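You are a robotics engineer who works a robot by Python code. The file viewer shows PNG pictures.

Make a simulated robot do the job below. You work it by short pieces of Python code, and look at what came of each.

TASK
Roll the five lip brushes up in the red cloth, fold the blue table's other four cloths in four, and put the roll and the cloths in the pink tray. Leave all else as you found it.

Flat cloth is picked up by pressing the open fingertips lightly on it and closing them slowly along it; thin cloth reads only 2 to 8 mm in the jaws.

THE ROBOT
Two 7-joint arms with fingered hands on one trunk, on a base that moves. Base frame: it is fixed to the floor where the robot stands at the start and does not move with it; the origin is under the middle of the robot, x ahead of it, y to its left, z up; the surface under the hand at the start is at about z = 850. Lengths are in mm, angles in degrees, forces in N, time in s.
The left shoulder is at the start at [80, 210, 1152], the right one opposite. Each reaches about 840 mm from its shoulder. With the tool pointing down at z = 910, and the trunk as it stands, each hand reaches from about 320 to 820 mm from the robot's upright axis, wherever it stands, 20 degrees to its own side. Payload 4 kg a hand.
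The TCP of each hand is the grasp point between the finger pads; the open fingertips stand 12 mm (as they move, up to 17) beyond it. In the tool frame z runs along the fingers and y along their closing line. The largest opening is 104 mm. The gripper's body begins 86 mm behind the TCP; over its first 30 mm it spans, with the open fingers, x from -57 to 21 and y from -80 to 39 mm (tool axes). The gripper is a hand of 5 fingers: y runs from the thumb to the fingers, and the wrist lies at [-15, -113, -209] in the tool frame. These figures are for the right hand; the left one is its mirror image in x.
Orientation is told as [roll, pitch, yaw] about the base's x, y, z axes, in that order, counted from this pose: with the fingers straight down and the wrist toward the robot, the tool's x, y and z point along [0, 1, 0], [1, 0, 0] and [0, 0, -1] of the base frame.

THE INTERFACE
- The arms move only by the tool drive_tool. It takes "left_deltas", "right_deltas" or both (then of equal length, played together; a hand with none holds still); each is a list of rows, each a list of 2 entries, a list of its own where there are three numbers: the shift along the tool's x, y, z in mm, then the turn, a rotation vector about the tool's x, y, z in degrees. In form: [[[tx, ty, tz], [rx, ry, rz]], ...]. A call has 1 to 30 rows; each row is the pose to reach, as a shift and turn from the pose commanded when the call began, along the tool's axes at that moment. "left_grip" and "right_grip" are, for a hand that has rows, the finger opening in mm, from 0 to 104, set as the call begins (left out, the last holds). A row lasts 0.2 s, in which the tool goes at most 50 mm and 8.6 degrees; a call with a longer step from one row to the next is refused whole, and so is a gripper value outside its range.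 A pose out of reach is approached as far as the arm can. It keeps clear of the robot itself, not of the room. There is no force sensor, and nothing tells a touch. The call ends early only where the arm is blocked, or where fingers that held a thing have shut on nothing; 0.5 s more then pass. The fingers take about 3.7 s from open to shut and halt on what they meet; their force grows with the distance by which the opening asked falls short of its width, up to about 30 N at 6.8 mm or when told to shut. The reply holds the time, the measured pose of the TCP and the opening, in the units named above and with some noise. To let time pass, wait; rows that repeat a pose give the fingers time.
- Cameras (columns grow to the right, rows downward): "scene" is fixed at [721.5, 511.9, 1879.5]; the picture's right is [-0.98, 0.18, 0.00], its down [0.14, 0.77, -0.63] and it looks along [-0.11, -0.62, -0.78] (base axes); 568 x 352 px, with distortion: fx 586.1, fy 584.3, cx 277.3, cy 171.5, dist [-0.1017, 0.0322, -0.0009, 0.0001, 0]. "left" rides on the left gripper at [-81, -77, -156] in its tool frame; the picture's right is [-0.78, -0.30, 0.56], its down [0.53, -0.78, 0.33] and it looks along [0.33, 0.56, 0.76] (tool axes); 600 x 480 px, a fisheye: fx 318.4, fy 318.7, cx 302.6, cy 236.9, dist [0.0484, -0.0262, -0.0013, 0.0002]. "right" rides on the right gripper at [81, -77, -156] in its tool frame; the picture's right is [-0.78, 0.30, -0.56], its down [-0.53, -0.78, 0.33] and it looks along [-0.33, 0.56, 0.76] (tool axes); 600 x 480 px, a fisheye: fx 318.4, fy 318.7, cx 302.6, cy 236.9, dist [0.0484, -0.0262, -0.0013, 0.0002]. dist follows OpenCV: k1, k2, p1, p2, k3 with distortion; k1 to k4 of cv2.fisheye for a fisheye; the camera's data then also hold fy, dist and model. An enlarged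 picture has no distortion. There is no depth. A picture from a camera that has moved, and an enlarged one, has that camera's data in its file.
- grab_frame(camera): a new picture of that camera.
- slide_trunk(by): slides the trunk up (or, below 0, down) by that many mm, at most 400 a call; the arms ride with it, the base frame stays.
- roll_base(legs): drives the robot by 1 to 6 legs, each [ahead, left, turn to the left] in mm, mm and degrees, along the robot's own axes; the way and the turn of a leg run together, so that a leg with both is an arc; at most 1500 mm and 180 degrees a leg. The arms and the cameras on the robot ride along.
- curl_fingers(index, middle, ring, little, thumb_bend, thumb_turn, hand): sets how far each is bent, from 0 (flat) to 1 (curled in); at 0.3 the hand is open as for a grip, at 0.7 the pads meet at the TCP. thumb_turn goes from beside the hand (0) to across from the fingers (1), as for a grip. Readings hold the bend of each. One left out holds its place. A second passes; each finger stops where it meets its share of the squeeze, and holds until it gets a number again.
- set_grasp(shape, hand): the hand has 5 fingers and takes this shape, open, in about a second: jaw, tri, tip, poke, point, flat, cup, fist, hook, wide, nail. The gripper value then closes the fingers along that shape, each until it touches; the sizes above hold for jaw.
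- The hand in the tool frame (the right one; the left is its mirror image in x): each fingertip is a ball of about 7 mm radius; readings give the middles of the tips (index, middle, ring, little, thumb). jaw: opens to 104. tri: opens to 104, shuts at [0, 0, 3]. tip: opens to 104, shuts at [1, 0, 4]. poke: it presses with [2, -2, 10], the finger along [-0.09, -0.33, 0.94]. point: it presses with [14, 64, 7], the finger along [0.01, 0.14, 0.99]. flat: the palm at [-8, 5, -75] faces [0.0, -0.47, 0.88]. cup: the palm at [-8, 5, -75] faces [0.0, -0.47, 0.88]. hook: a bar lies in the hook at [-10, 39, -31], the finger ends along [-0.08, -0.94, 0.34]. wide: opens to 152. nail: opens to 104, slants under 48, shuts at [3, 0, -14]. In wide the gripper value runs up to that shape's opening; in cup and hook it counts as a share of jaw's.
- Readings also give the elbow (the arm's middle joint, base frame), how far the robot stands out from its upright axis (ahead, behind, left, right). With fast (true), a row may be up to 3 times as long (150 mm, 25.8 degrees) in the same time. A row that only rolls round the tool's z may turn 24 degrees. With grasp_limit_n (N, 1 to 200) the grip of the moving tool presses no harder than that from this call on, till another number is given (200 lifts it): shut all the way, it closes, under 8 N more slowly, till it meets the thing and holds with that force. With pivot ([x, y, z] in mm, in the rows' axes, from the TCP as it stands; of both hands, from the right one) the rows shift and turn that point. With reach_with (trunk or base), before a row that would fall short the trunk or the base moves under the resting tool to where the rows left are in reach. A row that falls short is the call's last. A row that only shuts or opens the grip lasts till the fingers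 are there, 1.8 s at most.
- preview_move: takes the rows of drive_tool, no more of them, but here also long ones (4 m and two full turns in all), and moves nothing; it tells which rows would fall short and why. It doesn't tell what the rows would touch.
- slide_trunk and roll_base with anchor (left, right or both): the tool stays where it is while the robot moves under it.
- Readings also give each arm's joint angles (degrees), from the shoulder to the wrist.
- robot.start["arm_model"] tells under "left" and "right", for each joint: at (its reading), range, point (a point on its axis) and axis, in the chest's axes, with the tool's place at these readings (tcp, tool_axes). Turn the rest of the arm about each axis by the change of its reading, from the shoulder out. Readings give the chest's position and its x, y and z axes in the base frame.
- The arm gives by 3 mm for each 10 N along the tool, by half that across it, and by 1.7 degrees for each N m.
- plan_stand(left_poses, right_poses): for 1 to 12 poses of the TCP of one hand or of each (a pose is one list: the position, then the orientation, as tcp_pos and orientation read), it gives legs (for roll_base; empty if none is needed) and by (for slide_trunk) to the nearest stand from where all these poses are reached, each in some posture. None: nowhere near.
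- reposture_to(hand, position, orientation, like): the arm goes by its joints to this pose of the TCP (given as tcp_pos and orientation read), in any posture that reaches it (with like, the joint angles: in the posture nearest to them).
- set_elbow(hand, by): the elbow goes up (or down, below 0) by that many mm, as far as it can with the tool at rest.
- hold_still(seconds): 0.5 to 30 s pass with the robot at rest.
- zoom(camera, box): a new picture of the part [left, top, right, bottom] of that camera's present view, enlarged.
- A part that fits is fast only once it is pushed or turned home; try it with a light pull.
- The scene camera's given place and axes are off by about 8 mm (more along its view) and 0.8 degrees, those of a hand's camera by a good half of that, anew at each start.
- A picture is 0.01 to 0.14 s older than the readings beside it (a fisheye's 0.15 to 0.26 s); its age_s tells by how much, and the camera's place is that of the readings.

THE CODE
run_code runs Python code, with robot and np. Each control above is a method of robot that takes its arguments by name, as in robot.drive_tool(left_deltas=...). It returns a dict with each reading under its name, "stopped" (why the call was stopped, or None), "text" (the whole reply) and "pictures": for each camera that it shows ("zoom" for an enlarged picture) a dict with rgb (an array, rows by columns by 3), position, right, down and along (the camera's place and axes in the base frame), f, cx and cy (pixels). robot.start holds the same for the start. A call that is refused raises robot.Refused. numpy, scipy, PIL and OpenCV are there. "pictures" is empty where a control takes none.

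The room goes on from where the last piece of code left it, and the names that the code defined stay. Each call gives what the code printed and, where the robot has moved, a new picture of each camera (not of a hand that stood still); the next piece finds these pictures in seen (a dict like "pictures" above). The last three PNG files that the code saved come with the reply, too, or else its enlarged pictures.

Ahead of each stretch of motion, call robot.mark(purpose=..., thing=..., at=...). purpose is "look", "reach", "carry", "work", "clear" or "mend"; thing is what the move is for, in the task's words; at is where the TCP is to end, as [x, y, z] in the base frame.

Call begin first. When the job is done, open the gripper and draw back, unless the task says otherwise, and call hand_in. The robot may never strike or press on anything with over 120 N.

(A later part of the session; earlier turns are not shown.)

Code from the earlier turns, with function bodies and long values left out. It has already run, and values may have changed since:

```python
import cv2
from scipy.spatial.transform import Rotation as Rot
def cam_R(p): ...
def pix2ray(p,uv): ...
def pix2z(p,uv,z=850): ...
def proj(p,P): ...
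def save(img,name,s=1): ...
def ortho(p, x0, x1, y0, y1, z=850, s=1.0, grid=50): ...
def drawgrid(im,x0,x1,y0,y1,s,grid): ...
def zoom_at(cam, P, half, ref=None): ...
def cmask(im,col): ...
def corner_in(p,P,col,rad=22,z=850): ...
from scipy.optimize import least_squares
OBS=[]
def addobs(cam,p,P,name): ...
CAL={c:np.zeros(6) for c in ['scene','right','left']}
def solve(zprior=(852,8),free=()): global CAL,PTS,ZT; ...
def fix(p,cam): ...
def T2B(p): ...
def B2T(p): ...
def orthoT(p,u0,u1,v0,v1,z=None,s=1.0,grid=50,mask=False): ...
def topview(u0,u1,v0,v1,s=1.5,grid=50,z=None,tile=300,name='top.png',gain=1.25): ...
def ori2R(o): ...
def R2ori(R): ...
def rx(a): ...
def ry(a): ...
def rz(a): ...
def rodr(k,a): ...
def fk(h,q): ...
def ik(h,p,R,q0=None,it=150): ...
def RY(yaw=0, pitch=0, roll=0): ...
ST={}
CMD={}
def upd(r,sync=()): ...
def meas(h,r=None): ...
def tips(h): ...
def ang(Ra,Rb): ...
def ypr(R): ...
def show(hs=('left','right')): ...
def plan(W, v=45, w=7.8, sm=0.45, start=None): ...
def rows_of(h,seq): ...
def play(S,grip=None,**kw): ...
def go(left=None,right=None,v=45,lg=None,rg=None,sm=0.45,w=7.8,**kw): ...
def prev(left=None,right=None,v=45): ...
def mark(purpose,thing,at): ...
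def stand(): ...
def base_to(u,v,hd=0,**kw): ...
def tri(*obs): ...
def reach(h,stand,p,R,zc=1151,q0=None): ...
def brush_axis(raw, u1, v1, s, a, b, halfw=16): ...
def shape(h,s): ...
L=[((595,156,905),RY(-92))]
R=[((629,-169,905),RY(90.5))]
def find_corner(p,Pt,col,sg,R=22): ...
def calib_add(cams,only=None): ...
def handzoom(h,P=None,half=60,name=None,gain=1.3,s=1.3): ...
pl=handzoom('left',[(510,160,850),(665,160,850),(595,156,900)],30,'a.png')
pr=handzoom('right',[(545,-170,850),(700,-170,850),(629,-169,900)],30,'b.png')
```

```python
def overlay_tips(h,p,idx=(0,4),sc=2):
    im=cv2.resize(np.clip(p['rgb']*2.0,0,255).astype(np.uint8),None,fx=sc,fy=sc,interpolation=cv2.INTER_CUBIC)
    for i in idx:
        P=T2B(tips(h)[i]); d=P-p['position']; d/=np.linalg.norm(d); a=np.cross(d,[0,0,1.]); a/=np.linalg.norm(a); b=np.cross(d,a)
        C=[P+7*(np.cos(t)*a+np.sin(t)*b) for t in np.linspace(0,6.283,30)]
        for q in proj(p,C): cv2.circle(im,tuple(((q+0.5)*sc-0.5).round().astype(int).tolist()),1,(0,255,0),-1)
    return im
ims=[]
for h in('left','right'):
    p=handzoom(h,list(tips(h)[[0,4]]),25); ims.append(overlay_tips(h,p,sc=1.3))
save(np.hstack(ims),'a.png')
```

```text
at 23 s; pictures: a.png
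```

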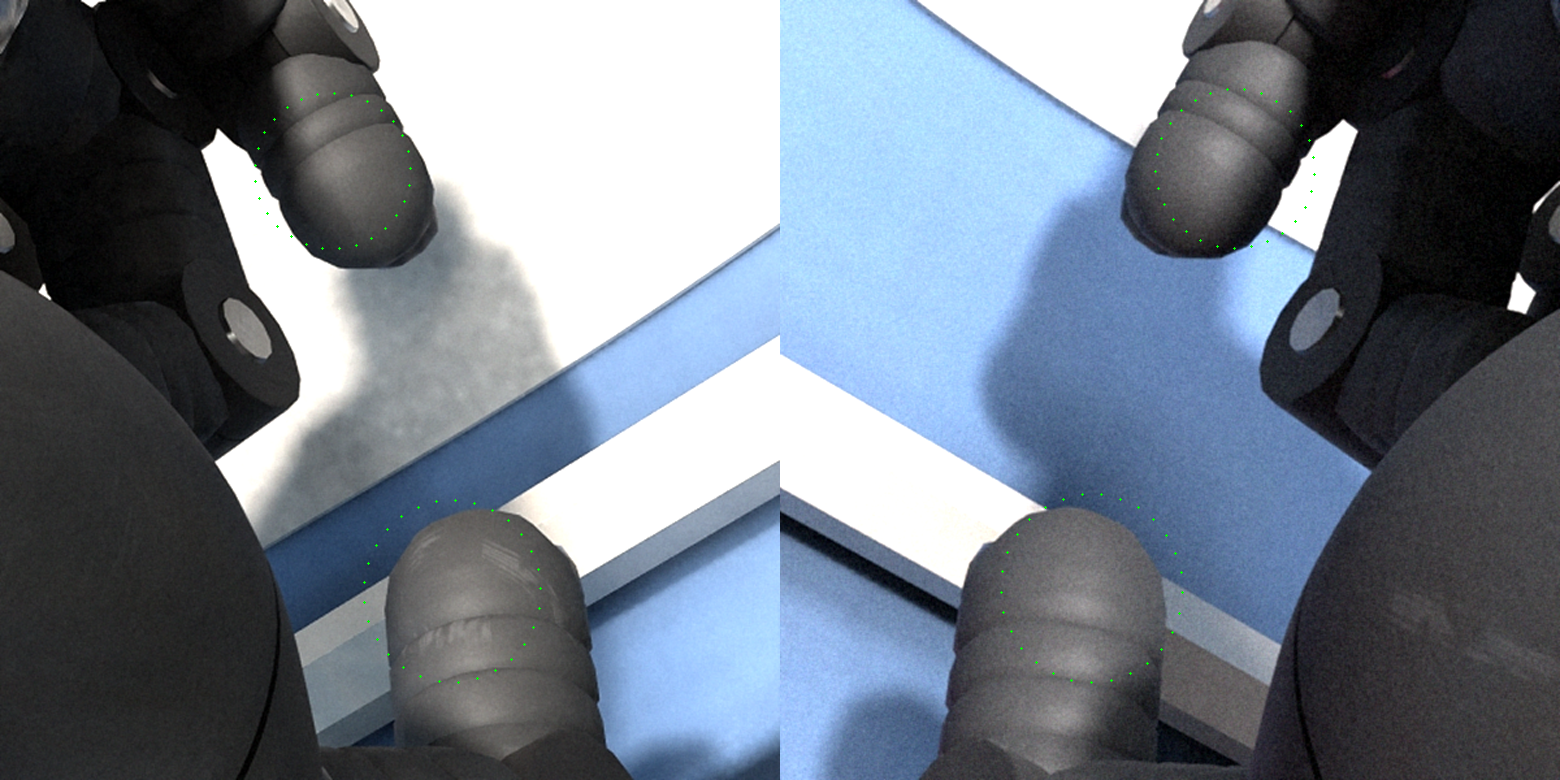

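```python
KOBS=[]
for h,pp in (('left',[(355,187),(482,603)]),('right',[(421,178),(283,603)])):
    ref=fix(robot.grab_frame(camera=h)['pictures'][h],h); pz=zoom_at(h,T2B(list(tips(h)[[0,4]])),25,ref=ref)
    for i,uv in zip((0,4),pp):
        d=cam_R(pz)@pix2ray(pz,[(np.array(uv)+0.5)/1.3-0.5])[0]; KOBS.append((h,np.array(pz['position'],float),cam_R(pz),d,T2B(tips(h)[i])))
def solve(zprior=(850,8)):
    global CAL,PTS,ZT
    pn=sorted({o[4] for o in OBS}); cams=['scene','right','left']
    P0=[]
    for n in pn:
        o=[o for o in OBS if o[4]==n][0]; d=o[2].T@o[3]; P0+=list((o[1]+d*(848-o[1][2])/d[2]))
    x0=np.r_[np.zeros(18),848,P0]
    def res(x):
        r=[]
        for i,c in enumerate(cams):
            s=np.array([5,5,8,.5,.5,.5]) if c=='scene' else np.array([3,3,4,.3,.3,.3])
            r+=list(x[6*i:6*i+6]/s)
        r.append((x[18]-zprior[0])/zprior[1])
        for j,n in enumerate(pn): r.append((x[19+3*j+2]-x[18]-1)/0.3)
        Rs=[Rot.from_rotvec(np.radians(x[6*i+3:6*i+6])).as_matrix().T for i in range(3)]
        for cam,pos,R,d,n in OBS+KOBS:
            i=cams.index(cam); k=x[6*i:6*i+6]; P=x[19+3*pn.index(n):][:3] if isinstance(n,str) else n
            c=Rs[i]@(R@(P-pos)-k[:3]); L=np.linalg.norm(c); r+=list((c/L-d)*L/0.6)
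        return np.array(r)
    s=least_squares(res,x0); x=s.x
    CAL={c:x[6*i:6*i+6] for i,c in enumerate(cams)}; ZT=x[18]; PTS={n:x[19+3*j:22+3*j] for j,n in enumerate(pn)}
    cov=np.linalg.inv(s.jac.T@s.jac); sd=np.sqrt(np.diag(cov))
    for i,c in enumerate(cams): print(c,CAL[c].round(2),sd[6*i:6*i+6].round(2))
    print('z',ZT.round(2),sd[18].round(2),'cost',s.cost,'n',len(OBS))
solve()
pl=handzoom('left',[(510,160,850),(665,160,850),(595,156,900)],30); pr=handzoom('right',[(545,-170,850),(700,-170,850),(629,-169,900)],30)
save(np.hstack([orthoT(pl,500,680,110,210,z=ZT+6.5,s=4,grid=10),orthoT(pr,530,710,-220,-120,z=ZT+6.5,s=4,grid=10)]),'c.png')
for n in PTS: print(n,B2T(PTS[n]).round(1))
```

```text
scene [-3.56 -0.91  8.96 -0.04  0.07  0.01] [2.67 2.63 2.38 0.11 0.11 0.09]
right [ 0.03 -1.92 -5.7   0.25 -0.22 -0.4 ] [0.5  0.5  0.71 0.09 0.09 0.06]
left [ -1.12   1.64 -10.93   0.03   0.35   0.43] [0.51 0.56 0.72 0.09 0.08 0.07]
z 849.72 0.72 cost 21.37928814507132 n 47
r_fl [ 767.9 -222.3  850.5]
r_fr [ 764.1 -473.9  850.6]
r_nl [ 485.4 -215.3  850.6]
r_nr [ 481.7 -466.9  850.7]
w_fl [733.8 140.7 851.1]
w_fr [ 738.2 -109.1  850.6]
w_nl [481.2 138.8 850.7]
w_nr [ 485.8 -110.9  850.9]
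y_fl [ 744.5 -592.1  850.7]
at 23 s; pictures: c.png
```

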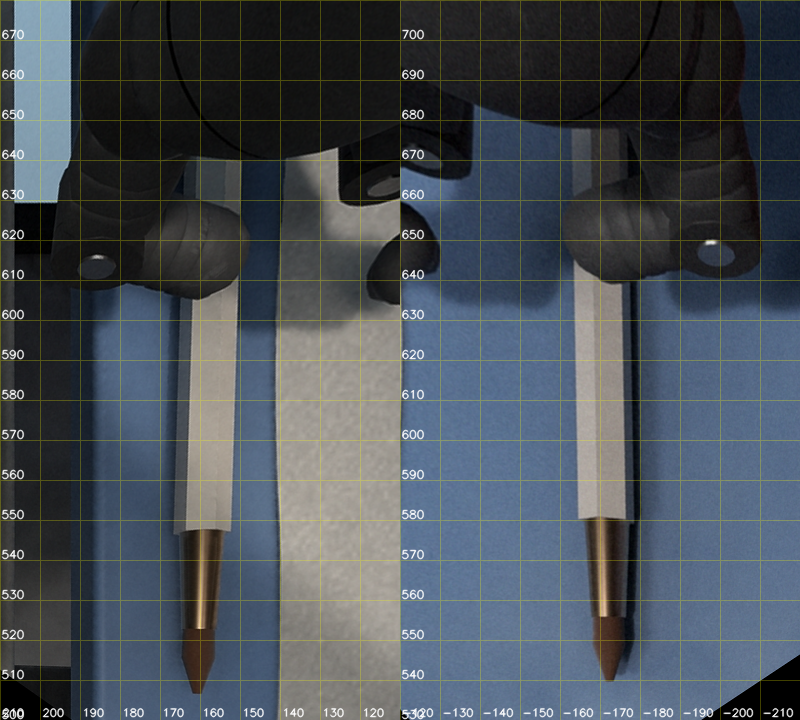

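```python
mark('reach','the two near lip brushes',(595.7,157.2,843.5))
RL=RY(-91.7); RR=RY(90.9)
go([((595.7,157.0,850),RL),((595.7,157.0,843.5),RL)],[((628.6,-170.6,850),RR),((628.6,-170.6,843.5),RR)],v=[18,5])
show(); print(ST['left_fingertips'],ST['right_fingertips']); print(tips('left')[[0,4]].round(1),tips('right')[[0,4]].round(1))
pl=handzoom('left',list(tips('left')[[0,4]]),40); pr=handzoom('right',list(tips('right')[[0,4]]),40)
save(np.hstack([pl['rgb'],pr['rgb']]),'a.png')
```

```text
left uvz [595.  158.  843.7] ypr [-92.   -0.4   0. ] err [-0.7  1.   0.2] w 26.2 q [ -19   76   86   57  -47 -108 -126] elb [ 386.   74. 1075.]
right uvz [ 628.5 -169.1  844. ] ypr [90.8  0.3  0. ] err [-0.1  1.5  0.5] w 26.4 q [ 25  66 -58  47  87 -86 -77] elb [ 355. -365. 1020.]
t 24.5 stopped None
[[-3.2, 20.0, -13.4], [8.6, -3.5, -47.1], [25.3, -7.4, -54.7], [36.1, -8.1, -62.6], [-2.2, -21.3, -15.0]] [[1.5, 20.0, -14.0], [-8.8, -2.4, -47.7], [-24.9, -7.1, -54.6], [-37.3, -7.0, -61.7], [3.1, -20.9, -15.2]]
[[591.1 138.3 857.2]
 [593.6 179.5 858.6]] [[ 626.8 -149.1  857.9]
 [ 625.7 -190.   859.3]]
at 25 s; pictures: scene, right, left, a.png
```

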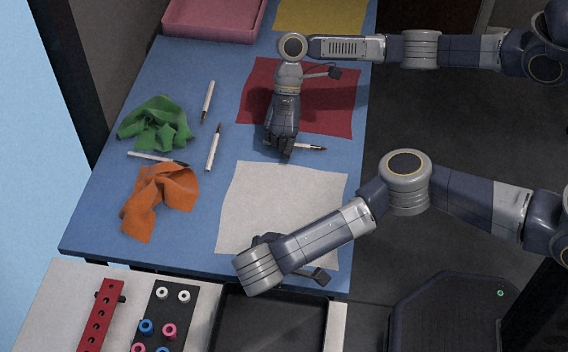

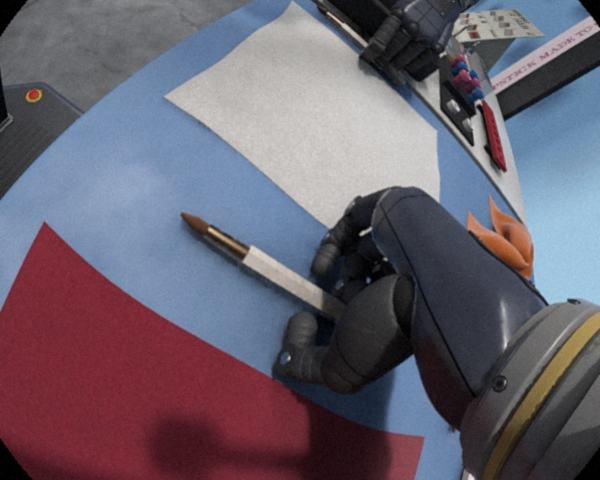

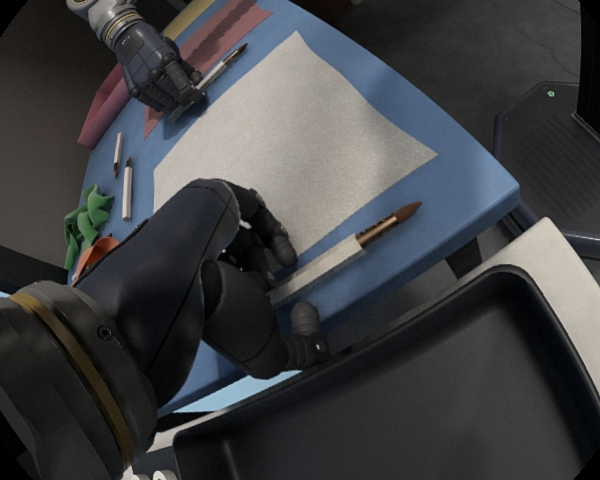

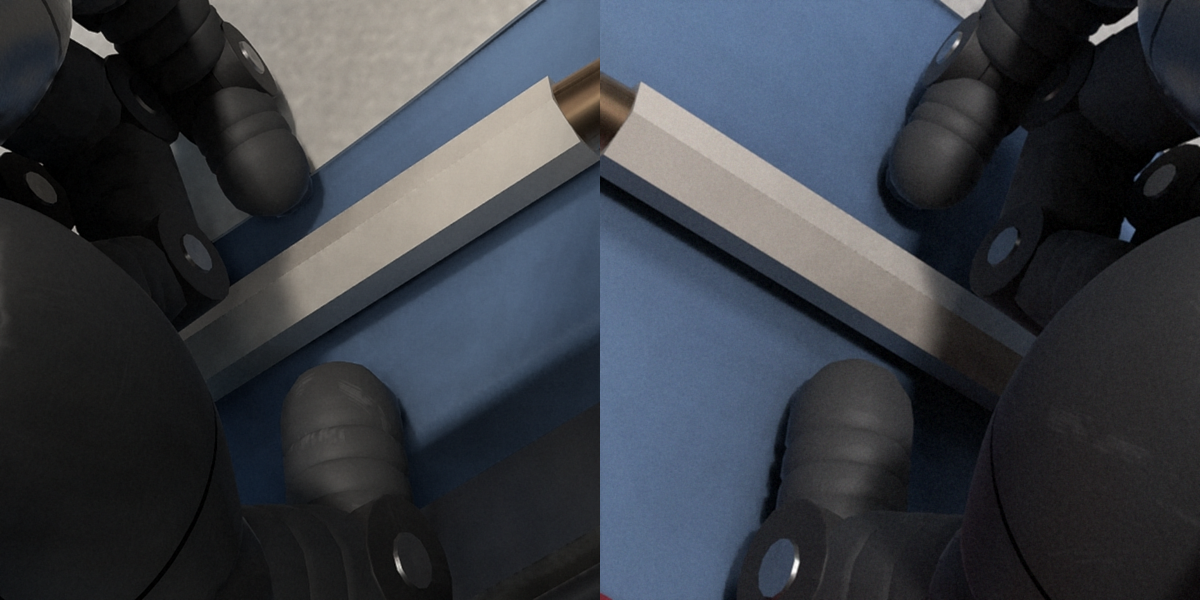

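```python
def shift(h,d,R=None): return (CMD[h][0]+np.array(d,float),CMD[h][1] if R is None else R)
def hold(hs,n,grip=None,d=(0,0,0),**kw):
    S={h:[(CMD[h][0]+np.array(d,float)*(i+1)/n,CMD[h][1]) for i in range(n)] for h in hs}
    return play(S,None if grip is None else {h:grip for h in hs},**kw)
hold(['left','right'],3,0,d=(0,0,-0.7),grasp_limit_n=5)
show(); print(ST['left_fingertips'],ST['right_fingertips'])
mark('carry','two lip brushes',(595.7,157,875))
if 9<ST['left_gripper_width']<17 and 9<ST['right_gripper_width']<17:
    go([shift('left',(0,0,32))],[shift('right',(0,0,32))],v=8); show()
pl=handzoom('left',list(tips('left')[[0,4]]),110); pr=handzoom('right',list(tips('right')[[0,4]]),110)
save(np.hstack([pl['rgb'],pr['rgb']]),'a.png')
```

```text
left uvz [595.2 158.  844.2] ypr [-91.9  -0.4   0. ] err [-0.5  1.   1.4] w 7.0 q [ -19   76   86   57  -47 -108 -126] elb [ 386.   74. 1076.]
right uvz [ 628.5 -169.7  844.3] ypr [90.8  0.3  0. ] err [-0.1  0.9  1.5] w 7.6 q [ 25  66 -58  47  87 -86 -77] elb [ 355. -365. 1020.]
t 26.6 stopped None
[[-4.4, 9.4, -13.5], [7.7, -4.2, -56.0], [24.7, -7.3, -63.1], [36.6, -6.9, -69.0], [-3.0, -14.2, -14.7]] [[4.5, 10.1, -14.1], [-9.0, -3.4, -56.3], [-24.0, -6.9, -63.2], [-36.1, -6.5, -69.4], [2.4, -13.4, -14.4]]
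at 27 s; pictures: scene, right, left, a.png
```

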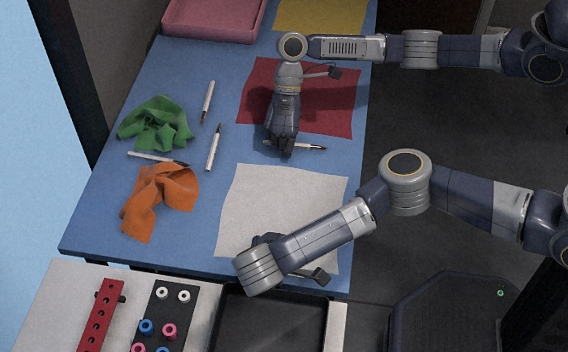

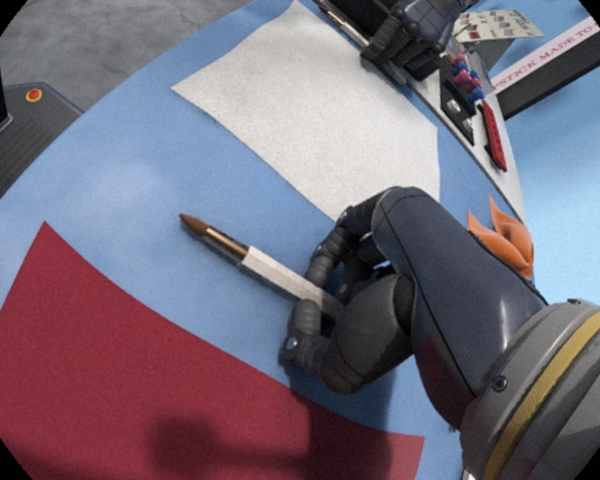

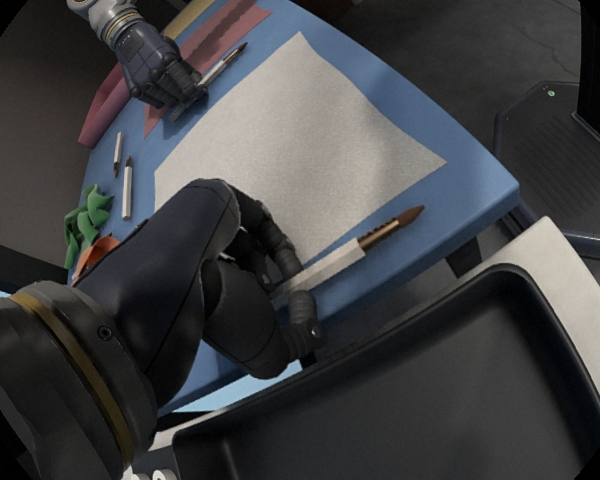

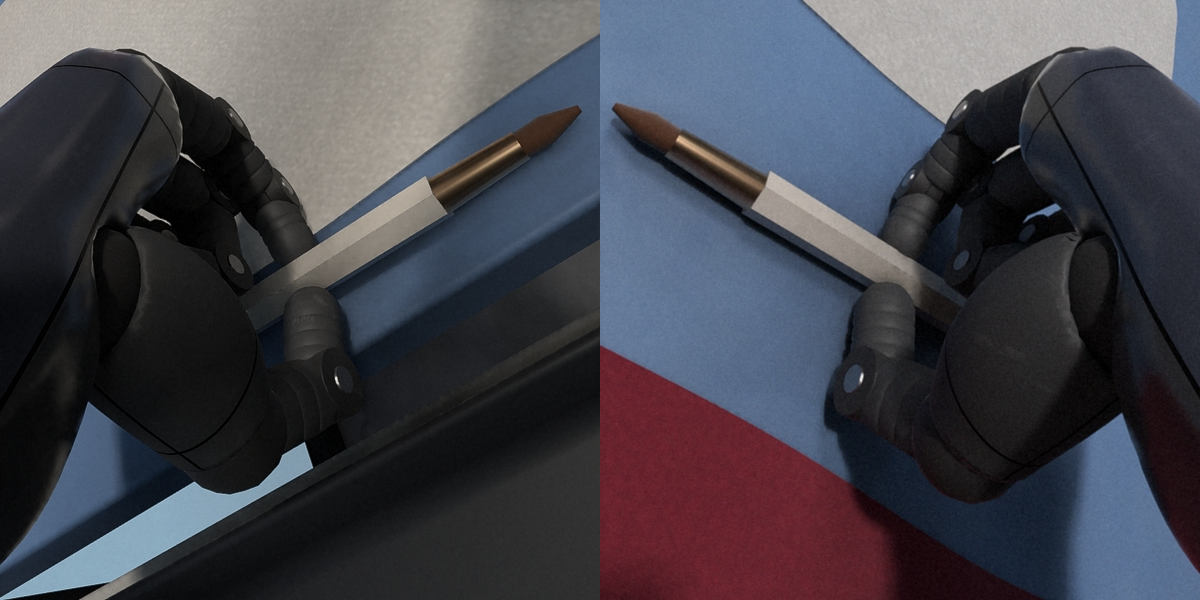

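```python
mark('carry','two lip brushes to the red cloth',(594,-348,860))
go([shift('left',(0,0,30)),((570,150,935),RY(-70)),((490,140,950),RY(0))],[shift('right',(0,0,30)),((600,-172,925),RY(70)),((460,-170,925),RY(0))],v=[9,30,40])
show()
pl=handzoom('left',list(tips('left')[[0,4]]),110); pr=handzoom('right',list(tips('right')[[0,4]]),110)
save(np.hstack([pl['rgb'],pr['rgb']]),'a.png')
if 4<ST['left_gripper_width']<17 and 4<ST['right_gripper_width']<17:
    base_to(200,-220,0); show()
```

```text
left uvz [489.  141.6 950.2] ypr [-0.1  0.  -0.1] err [-1.   1.6  0.2] w 6.8 q [-67  94  90 122 -61 -68 -62] elb [ 216.  -98. 1171.]
right uvz [ 459.4 -169.6  925.7] ypr [0.2 0.  0.1] err [-0.6  0.4  0.7] w 7.6 q [  46   51  -72  127   29 -105   51] elb [ 263. -413.  958.]
t 31.1 stopped None
stand (np.float64(206.4), np.float64(-220.6), 0.4) None
left uvz [657.2 -54.7 949.3] ypr [-0.   0.1 -0. ] err [0. 0. 0.] w 6.8 q [-67  94  90 122 -61 -68 -62] elb [ 384. -292. 1171.]
right uvz [ 628.4 -365.6  924.7] ypr [0.4 0.1 0.2] err [0. 0. 0.] w 7.6 q [  46   51  -72  127   29 -105   52] elb [ 433. -607.  959.]
t 32.8 stopped None
at 33 s; pictures: scene, right, left, a.png
```

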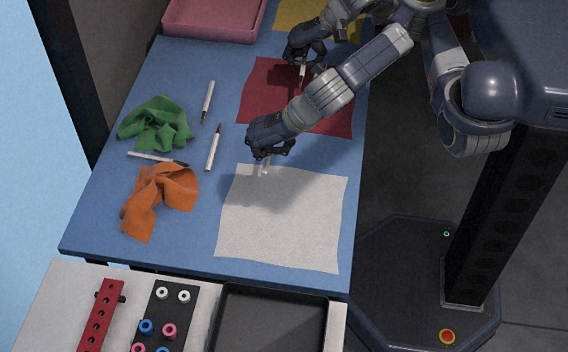

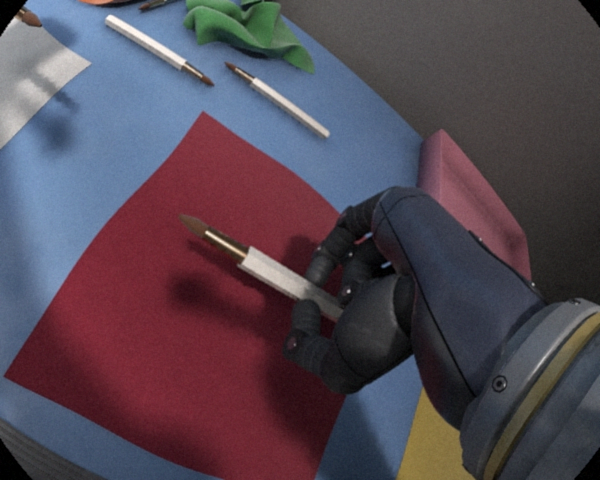

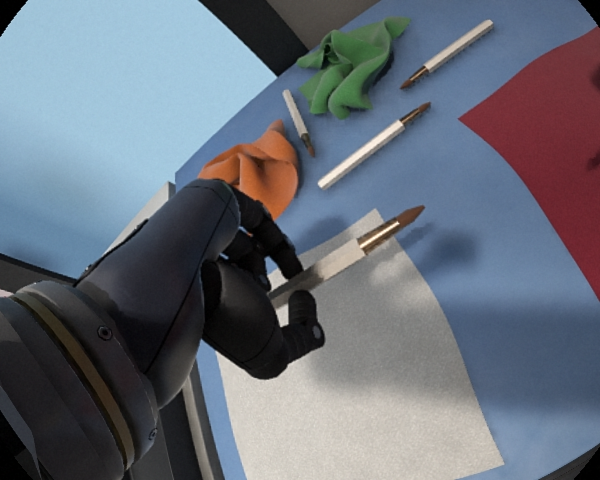

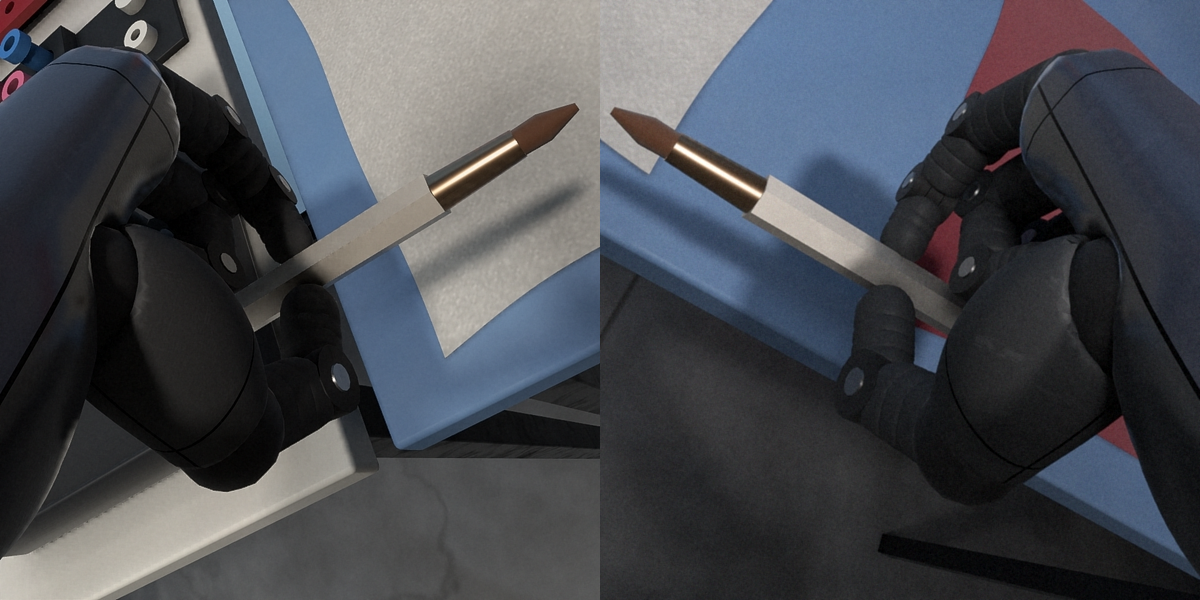

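```python
mark('carry','lip brush to the red cloth',(593.6,-347.5,848))
go(right=[((594,-347.5,862),RY(0)),((593.6,-347.5,848),RY(0))],v=[30,8]); show(['right'])
mark('clear','lip brush',(593.6,-347.5,880))
hold(['right'],1,24); show(['right'])
print(prev(left=[((562,-340,900),RY(0)),((562,-340,848),RY(0))]))
pr=handzoom('right',list(tips('right')[[0,4]]),130,'a.png')
```

```text
right uvz [ 591.7 -345.8  849.2] ypr [-0.1  0.   0.1] err [-1.9  1.7  1.2] w 7.6 q [ 59  40 -98 129  11 -95  55] elb [ 369. -604.  922.]
t 34.2 stopped None
right uvz [ 591.8 -345.9  849.4] ypr [-0.2  0.1  0.1] err [-1.8  1.6  1.4] w 23.8 q [ 59  40 -98 129  11 -95  55] elb [ 369. -604.  922.]
t 35.7 stopped None
left hand would fall short: row 1, 2 (row 1: the arm would meet the other arm; short by 37.0 mm and 0.0 degrees; the last pose is in reach with the trunk moved by 100.0 mm; with reach_with the robot looks for a place from which the rows are in reach)
left fingertips at the last pose, as now bent (base frame): [[419.0, -517.0, 863.0], [411.0, -502.0, 906.0], [414.0, -485.0, 913.0], [418.0, -473.0, 918.0], [397.0, -508.0, 864.0]]
None
at 36 s; pictures: scene, right, a.png
```

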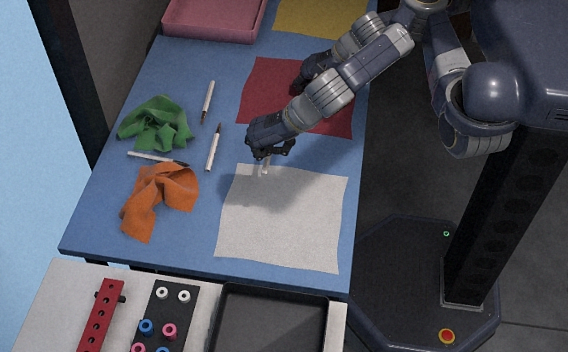

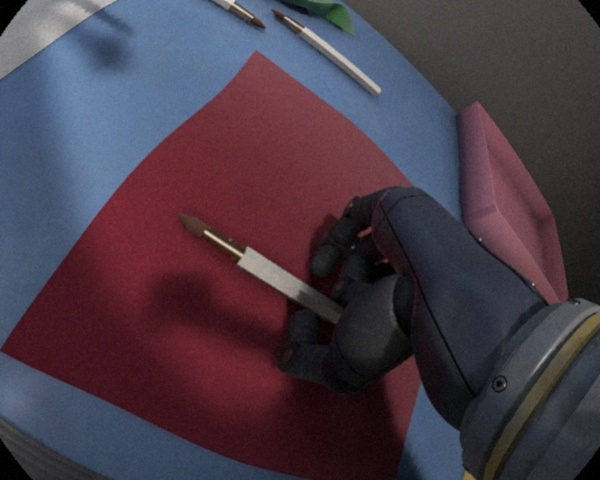

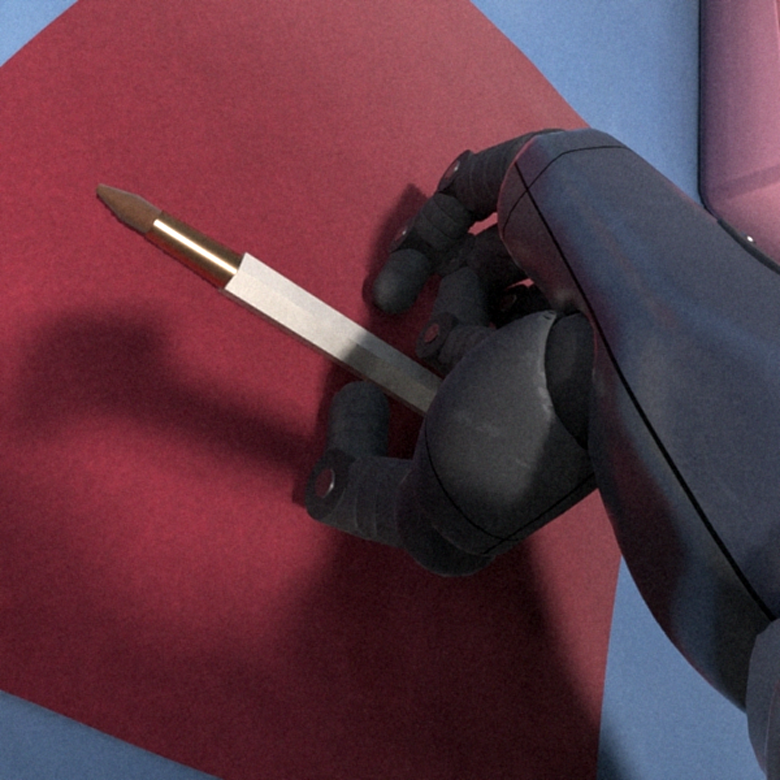

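```python
raw=topview(780,1030,-390,-30,s=3,z=ZT+6.5,name=None,tile=200); A=drawgrid(raw,780,1030,-390,-30,3,20)
pl=handzoom('left',[(790,-40,850),(1010,-60,850),(870,-370,850),(790,-220,850)],10); B=orthoT(pl,780,1030,-390,-30,z=ZT+6.5,s=3,grid=20)
save(np.vstack([A,B]),'a.png')
prev(left=[((657,-55,949),RY(0)),((580,-300,910),RY(0)),((560,-340,848),RY(0))],right=[((592,-346,885),RY(0)),((800,-310,910),RY(2)),((853,-305,885),RY(3))])
```

```text
every row is in reach
left fingertips at the last pose, as now bent (base frame): [[417.0, -516.0, 863.0], [409.0, -501.0, 906.0], [412.0, -484.0, 913.0], [416.0, -473.0, 918.0], [395.0, -508.0, 864.0]]
right fingertips at the last pose, as now bent (base frame): [[716.0, -579.0, 899.0], [690.0, -584.0, 934.0], [684.0, -599.0, 943.0], [677.0, -608.0, 949.0], [678.0, -569.0, 901.0]]
at 36 s; pictures: scene, a.png
```

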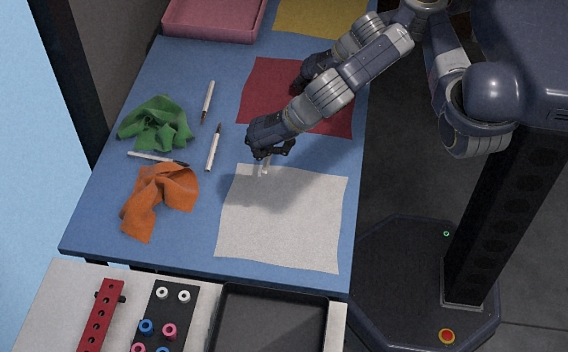

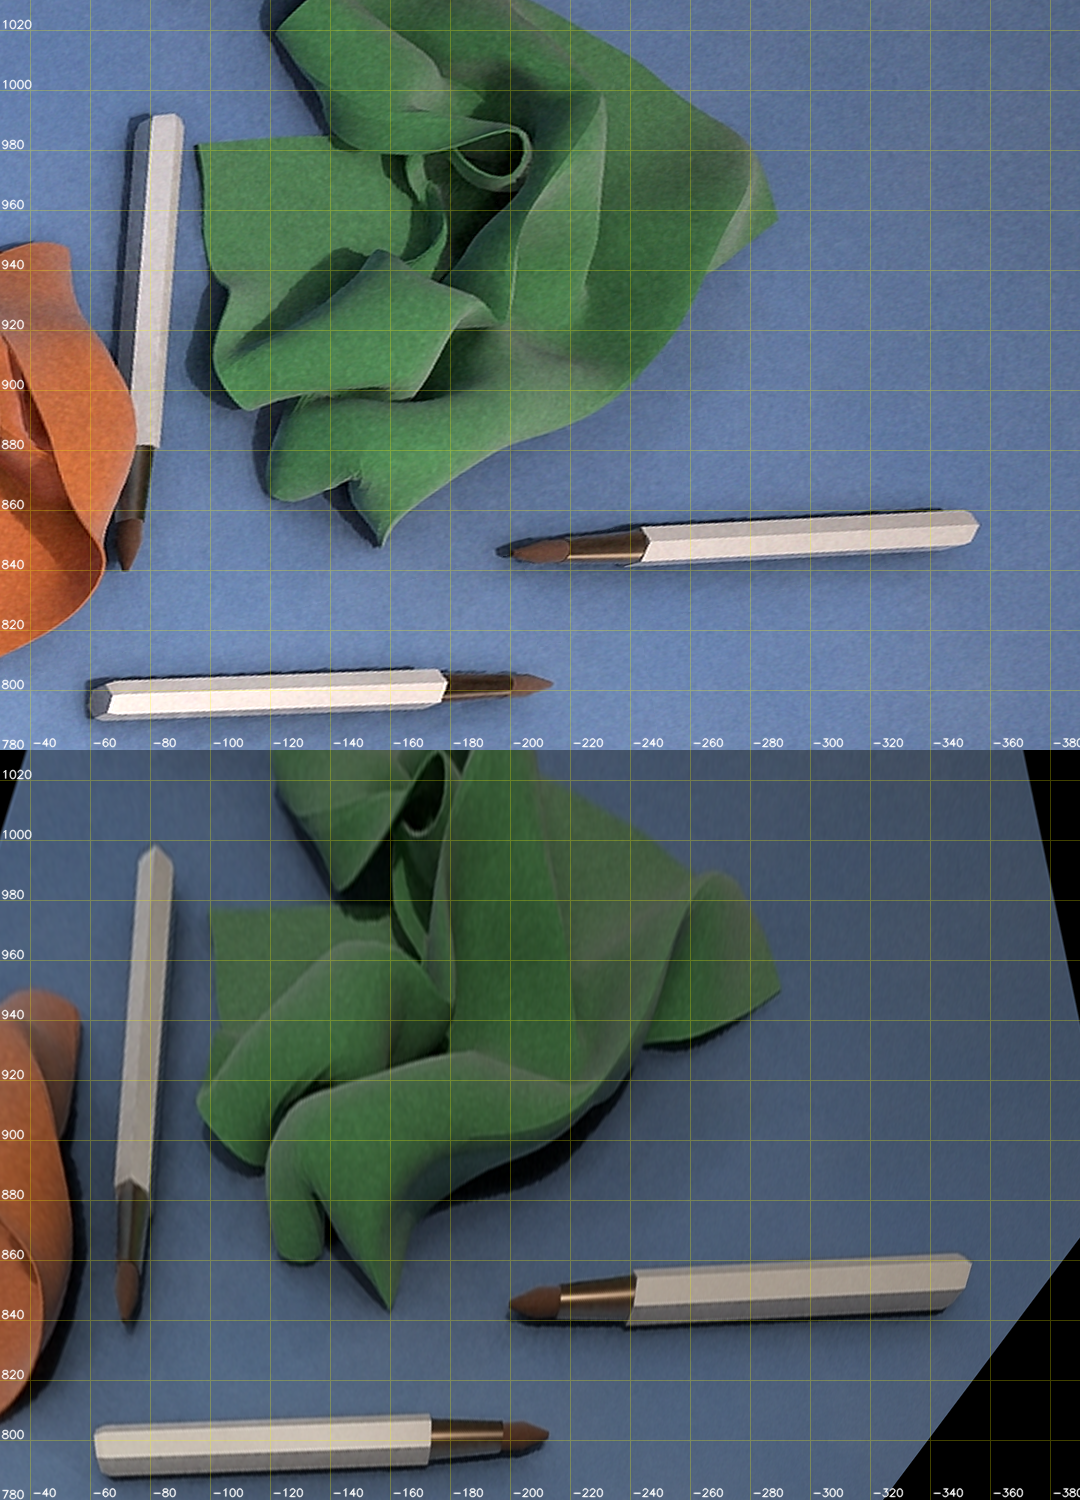

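```python
mark('carry','lip brush to the red cloth',(560,-340,848))
R4=RY(2.8); p4=np.array([850.3+1.0,-286-3.5,0])
go(left=[((650,-80,945),RY(0)),((580,-290,905),RY(0)),((560.5,-340,872),RY(0)),((560.5,-340,860),RY(0))],
   right=[((594,-347,885),RY(0)),((820,-300,900),R4),(p4+[0,0,875],R4),(p4+[0,0,862],R4)],v=[18,42,25,10],rg=26); show()
print(tips('left')[[0,4]].round(1),tips('right')[[0,4]].round(1))
pl=handzoom('left',list(tips('left')[[0,4]]),130); pr=handzoom('right',list(tips('right')[[0,4]]),130)
save(np.hstack([pl['rgb'],pr['rgb']]),'a.png',1.2)
save(np.vstack([orthoT(pl,530,620,-450,-240,z=ZT+7.5,s=4,grid=10),orthoT(pr,810,900,-380,-170,z=ZT+6.5,s=4,grid=10)]),'c.png')
```

```text
left uvz [ 559.4 -338.2  861. ] ypr [-0.  -0.1 -0.1] err [-1.1  1.8  1. ] w 6.8 q [-93  33  39  99 -49 -94  36] elb [ 266. -158.  891.]
right uvz [ 849.9 -287.9  863. ] ypr [2.7 0.  0.1] err [-1.4  1.6  1. ] w 24.5 q [ 16  62 -64  69  30 -73  42] elb [ 533. -519. 1005.]
t 40.5 stopped None
[[ 568.8 -342.5  874.5]
 [ 545.2 -341.1  875.7]] [[ 870.3 -284.4  877.1]
 [ 828.5 -285.7  877.9]]
at 41 s; pictures: scene, right, left, a.png, c.png
```

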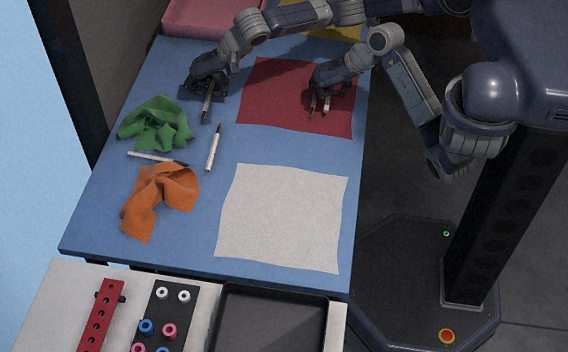

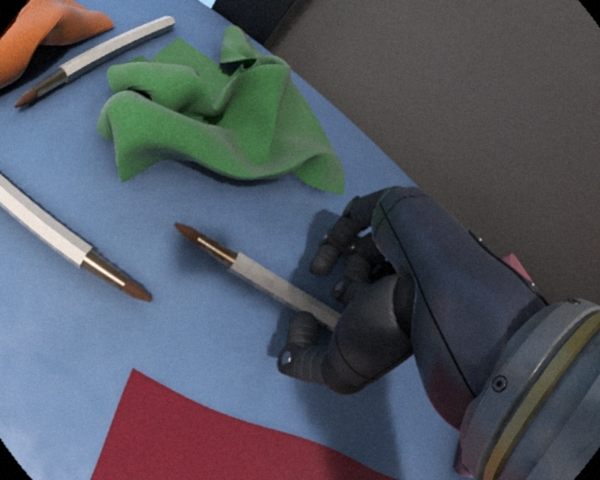

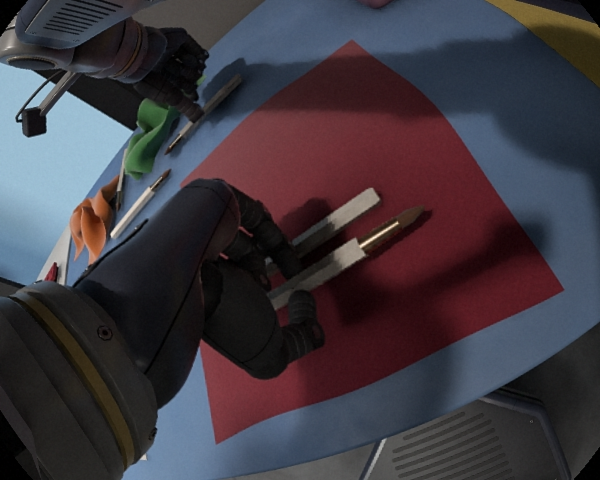

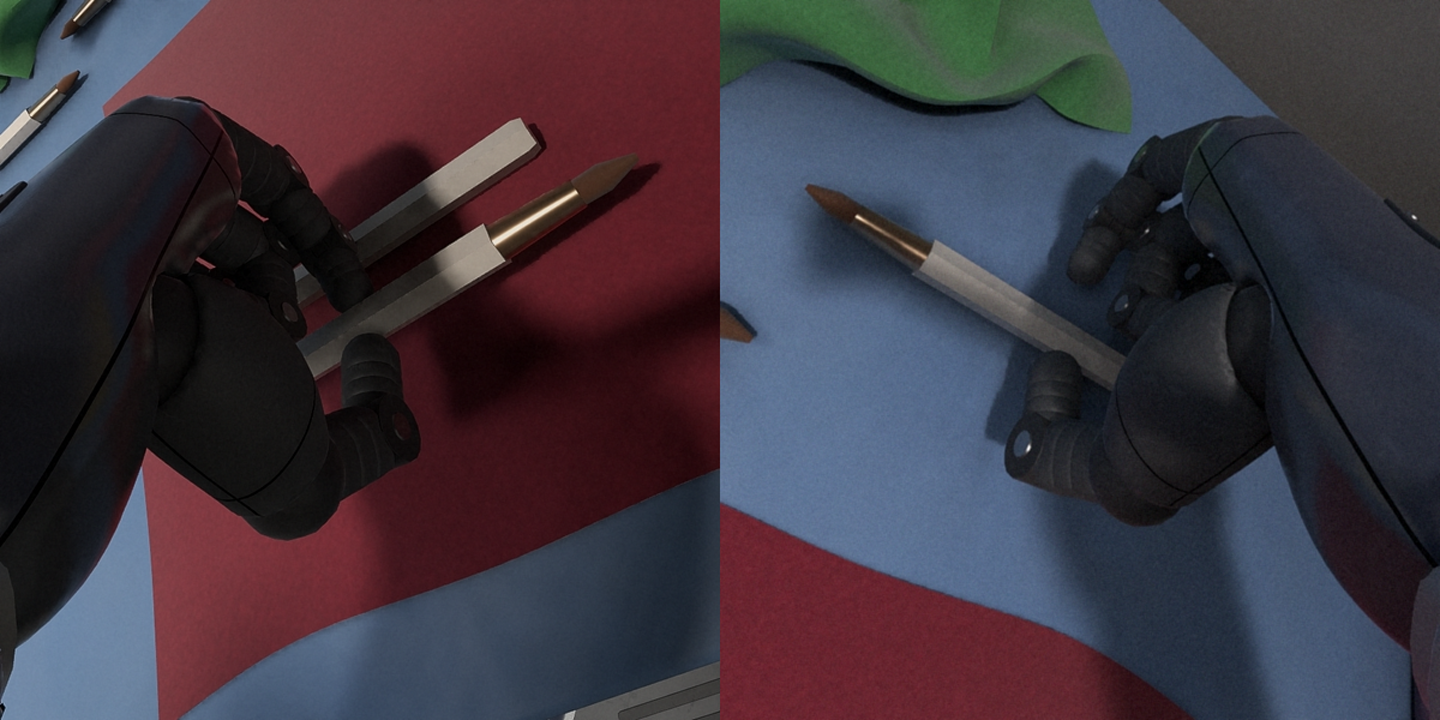

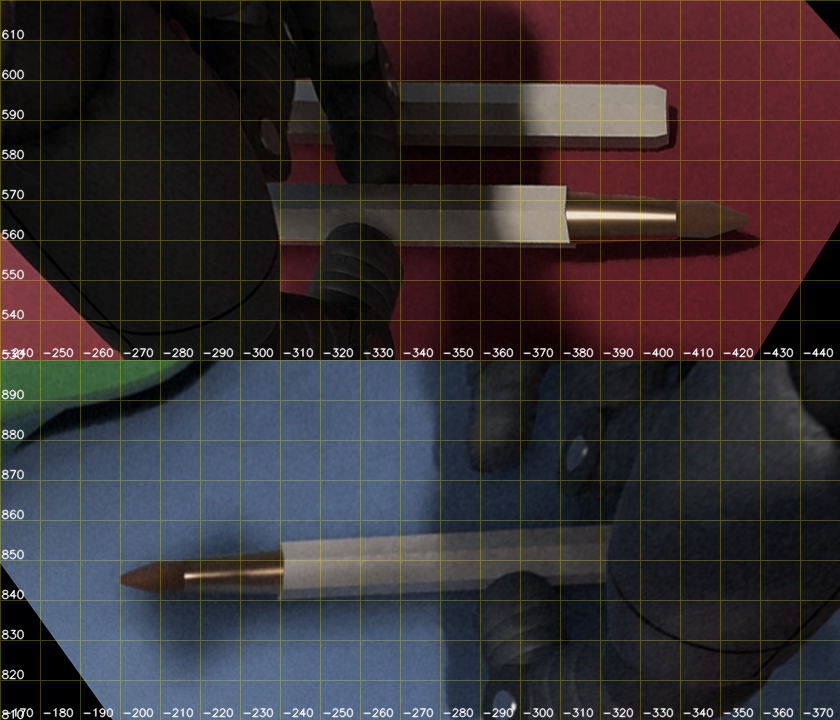

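```python
go(left=[shift('left',(4,0,-6)),shift('left',(4,0,-12.5))],right=[shift('right',(0.6,0,-12)),shift('right',(0.6,0,-19))],v=[12,5]); show()
mark('reach','third lip brush',CMD['right'][0])
play({h:[CMD[h]]*3 for h in('left','right')},{'left':19,'right':0},grasp_limit_n=5); show()
pl=handzoom('left',list(tips('left')[[0,4]]),130); pr=handzoom('right',list(tips('right')[[0,4]]),130)
save(np.hstack([pl['rgb'],pr['rgb']]),'a.png',1.2)
save(orthoT(pl,530,620,-450,-240,z=ZT+7.5,s=4,grid=10),'c.png')
print(ST['right_fingertips'])
for h,p,R,n in [('left',(925,-77,844),RY(-94,0,r),'B5') for r in (0,10,20)]+[('left',(570,-340,860),RY(0,0,r),'put') for r in (0,10,20)]:
    q,e,pts=reach(h,stand(),p,R); print('  ',n,h,ypr(R).round(),round(e,1),q.round(0),pts[3].round(0),pts[5].round(0))
```

```text
left uvz [ 563.6 -339.3  849.9] ypr [-0.  -0.1 -0.1] err [-0.9  0.7  2.4] w 7.0 q [-92  32  39  98 -48 -93  37] elb [ 267. -154.  889.]
right uvz [ 850.3 -287.6  844.5] ypr [2.7 0.  0.1] err [-1.6  1.9  1.5] w 25.6 q [ 16  60 -65  68  29 -70  42] elb [ 528. -517.  996.]
t 42.4 stopped None
left uvz [ 563.4 -339.3  849.4] ypr [-0.  -0.1 -0.1] err [-1.1  0.7  1.9] w 18.8 q [-92  32  39  98 -48 -92  37] elb [ 266. -153.  888.]
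right uvz [ 850.2 -287.7  844.4] ypr [2.7 0.  0.1] err [-1.7  1.8  1.4] w 7.6 q [ 16  60 -65  68  29 -70  42] elb [ 528. -517.  996.]
t 44.3 stopped None
[[4.6, 10.1, -14.1], [-9.3, -4.2, -53.9], [-23.2, -7.2, -61.9], [-36.6, -8.2, -67.0], [3.5, -13.1, -14.9]]
   B5 left [-94.   0.   0.] 45.9 [   2.   80.   48.    4.  -11.  -80. -103.] [ 580.  -12. 1085.] [ 877.   29. 1060.]
   B5 left [-94.   0.  10.] 23.1 [   2.   79.   45.    4.   -6.  -77. -109.] [ 580.   -9. 1081.] [ 876.   33. 1055.]
   B5 left [-94.   0.  20.] 1.0 [   3.   78.   42.    4.    0.  -74. -116.] [ 578.   -4. 1076.] [ 874.   40. 1046.]
   put left [0. 0. 0.] 0.0 [-94.  35.  43.  97. -51. -92.  34.] [ 265. -169.  898.] [ 457. -325. 1069.]
   put left [ 0.  0. 10.] 0.0 [-93.  40.  42.  89. -60. -94.  32.] [ 265. -190.  913.] [ 457. -362. 1069.]
   put left [ 0.  0. 20.] 0.0 [-92.  45.  41.  80. -69. -96.  30.] [ 267. -207.  927.] [ 457. -397. 1062.]
at 44 s; pictures: scene, right, left, a.png, c.png
```

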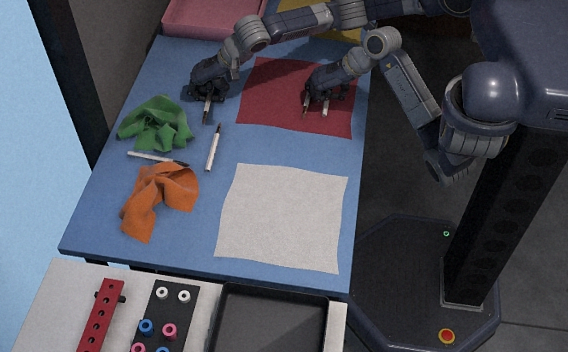

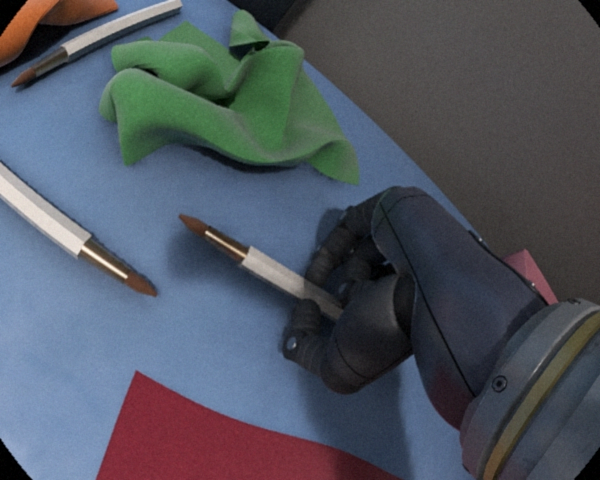

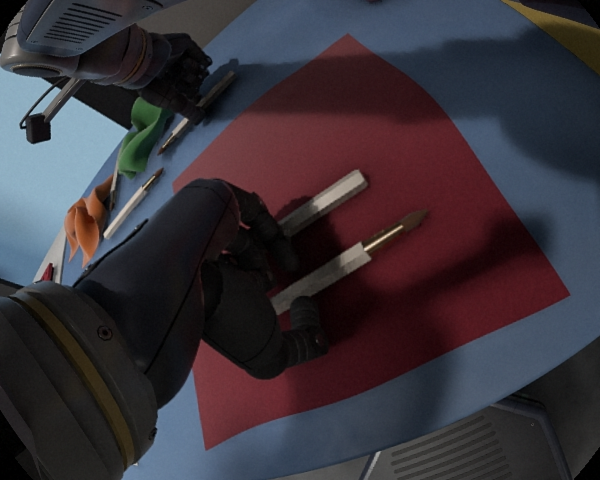

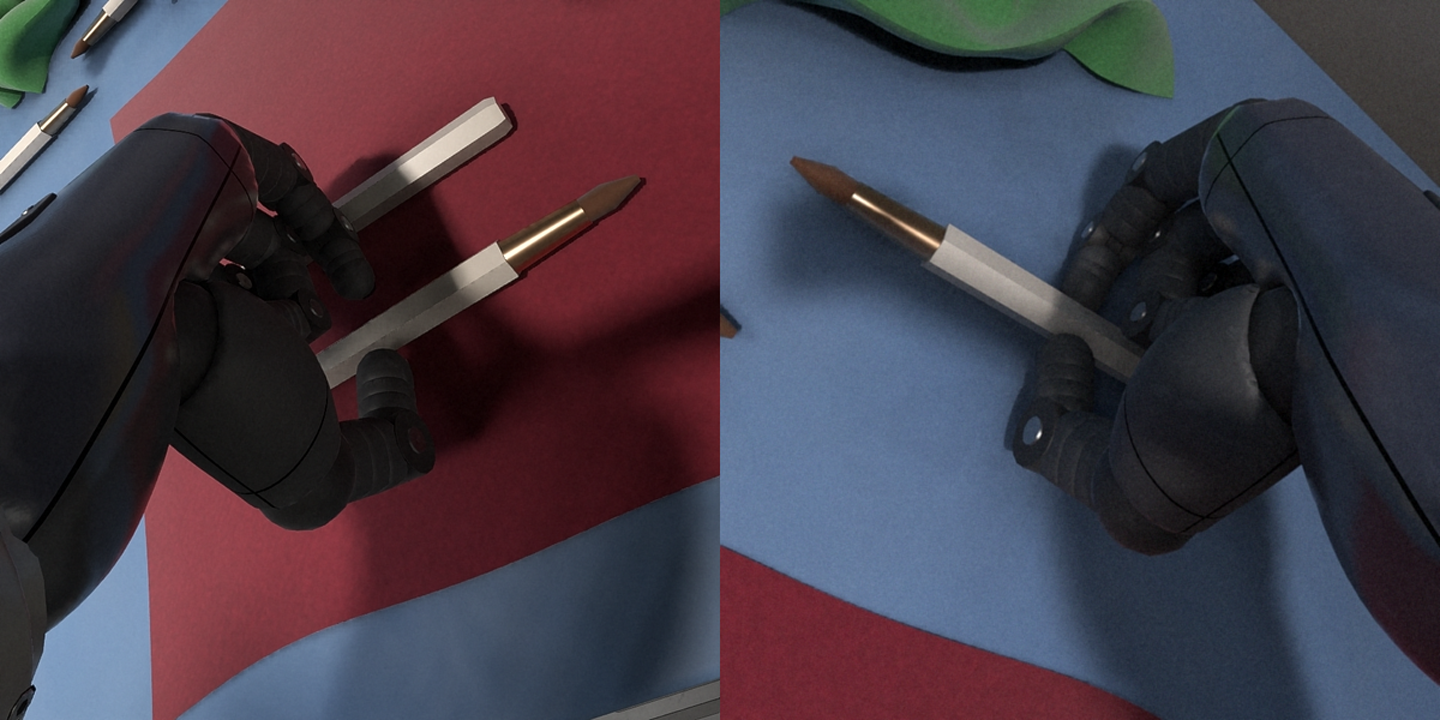

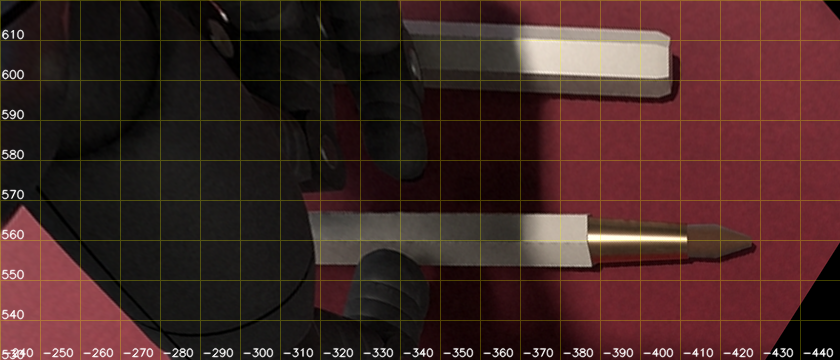

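```python
mark('carry','third lip brush to the red cloth',(585,-348,859))
TIPL=np.array([-2.7,-0.6,-14.4]); TIPR=np.array([2.3,-0.4,-14.6])
R5=RY(-94.2,0,25); c5=np.array([930,-77.6,857.8]); p5=c5-R5@TIPL; print(p5)
L=[shift('left',(0,0,35)),((600,-200,940),RY(-25,0,8)),((800,-75,960),RY(-80,0,22)),(p5+[-12,0,75],R5),(p5+[0,0,45],R5)]
R=[shift('right',(0,0,32)),((790,-350,905),RY(1)),((640,-375,900),RY(0)),((586,-349,878),RY(0)),((585.5,-349,858),RY(0))]
prev(L,R)
```

```text
[938.46587622 -78.82331074 845.89023717]
every row is in reach
left fingertips at the last pose, as now bent (base frame): [[840.0, -406.0, 903.0], [844.0, -384.0, 940.0], [856.0, -387.0, 954.0], [864.0, -389.0, 964.0], [854.0, -373.0, 905.0]]
right fingertips at the last pose, as now bent (base frame): [[441.0, -526.0, 873.0], [423.0, -533.0, 913.0], [415.0, -546.0, 921.0], [410.0, -557.0, 926.0], [419.0, -519.0, 874.0]]
at 44 s; pictures: scene
```

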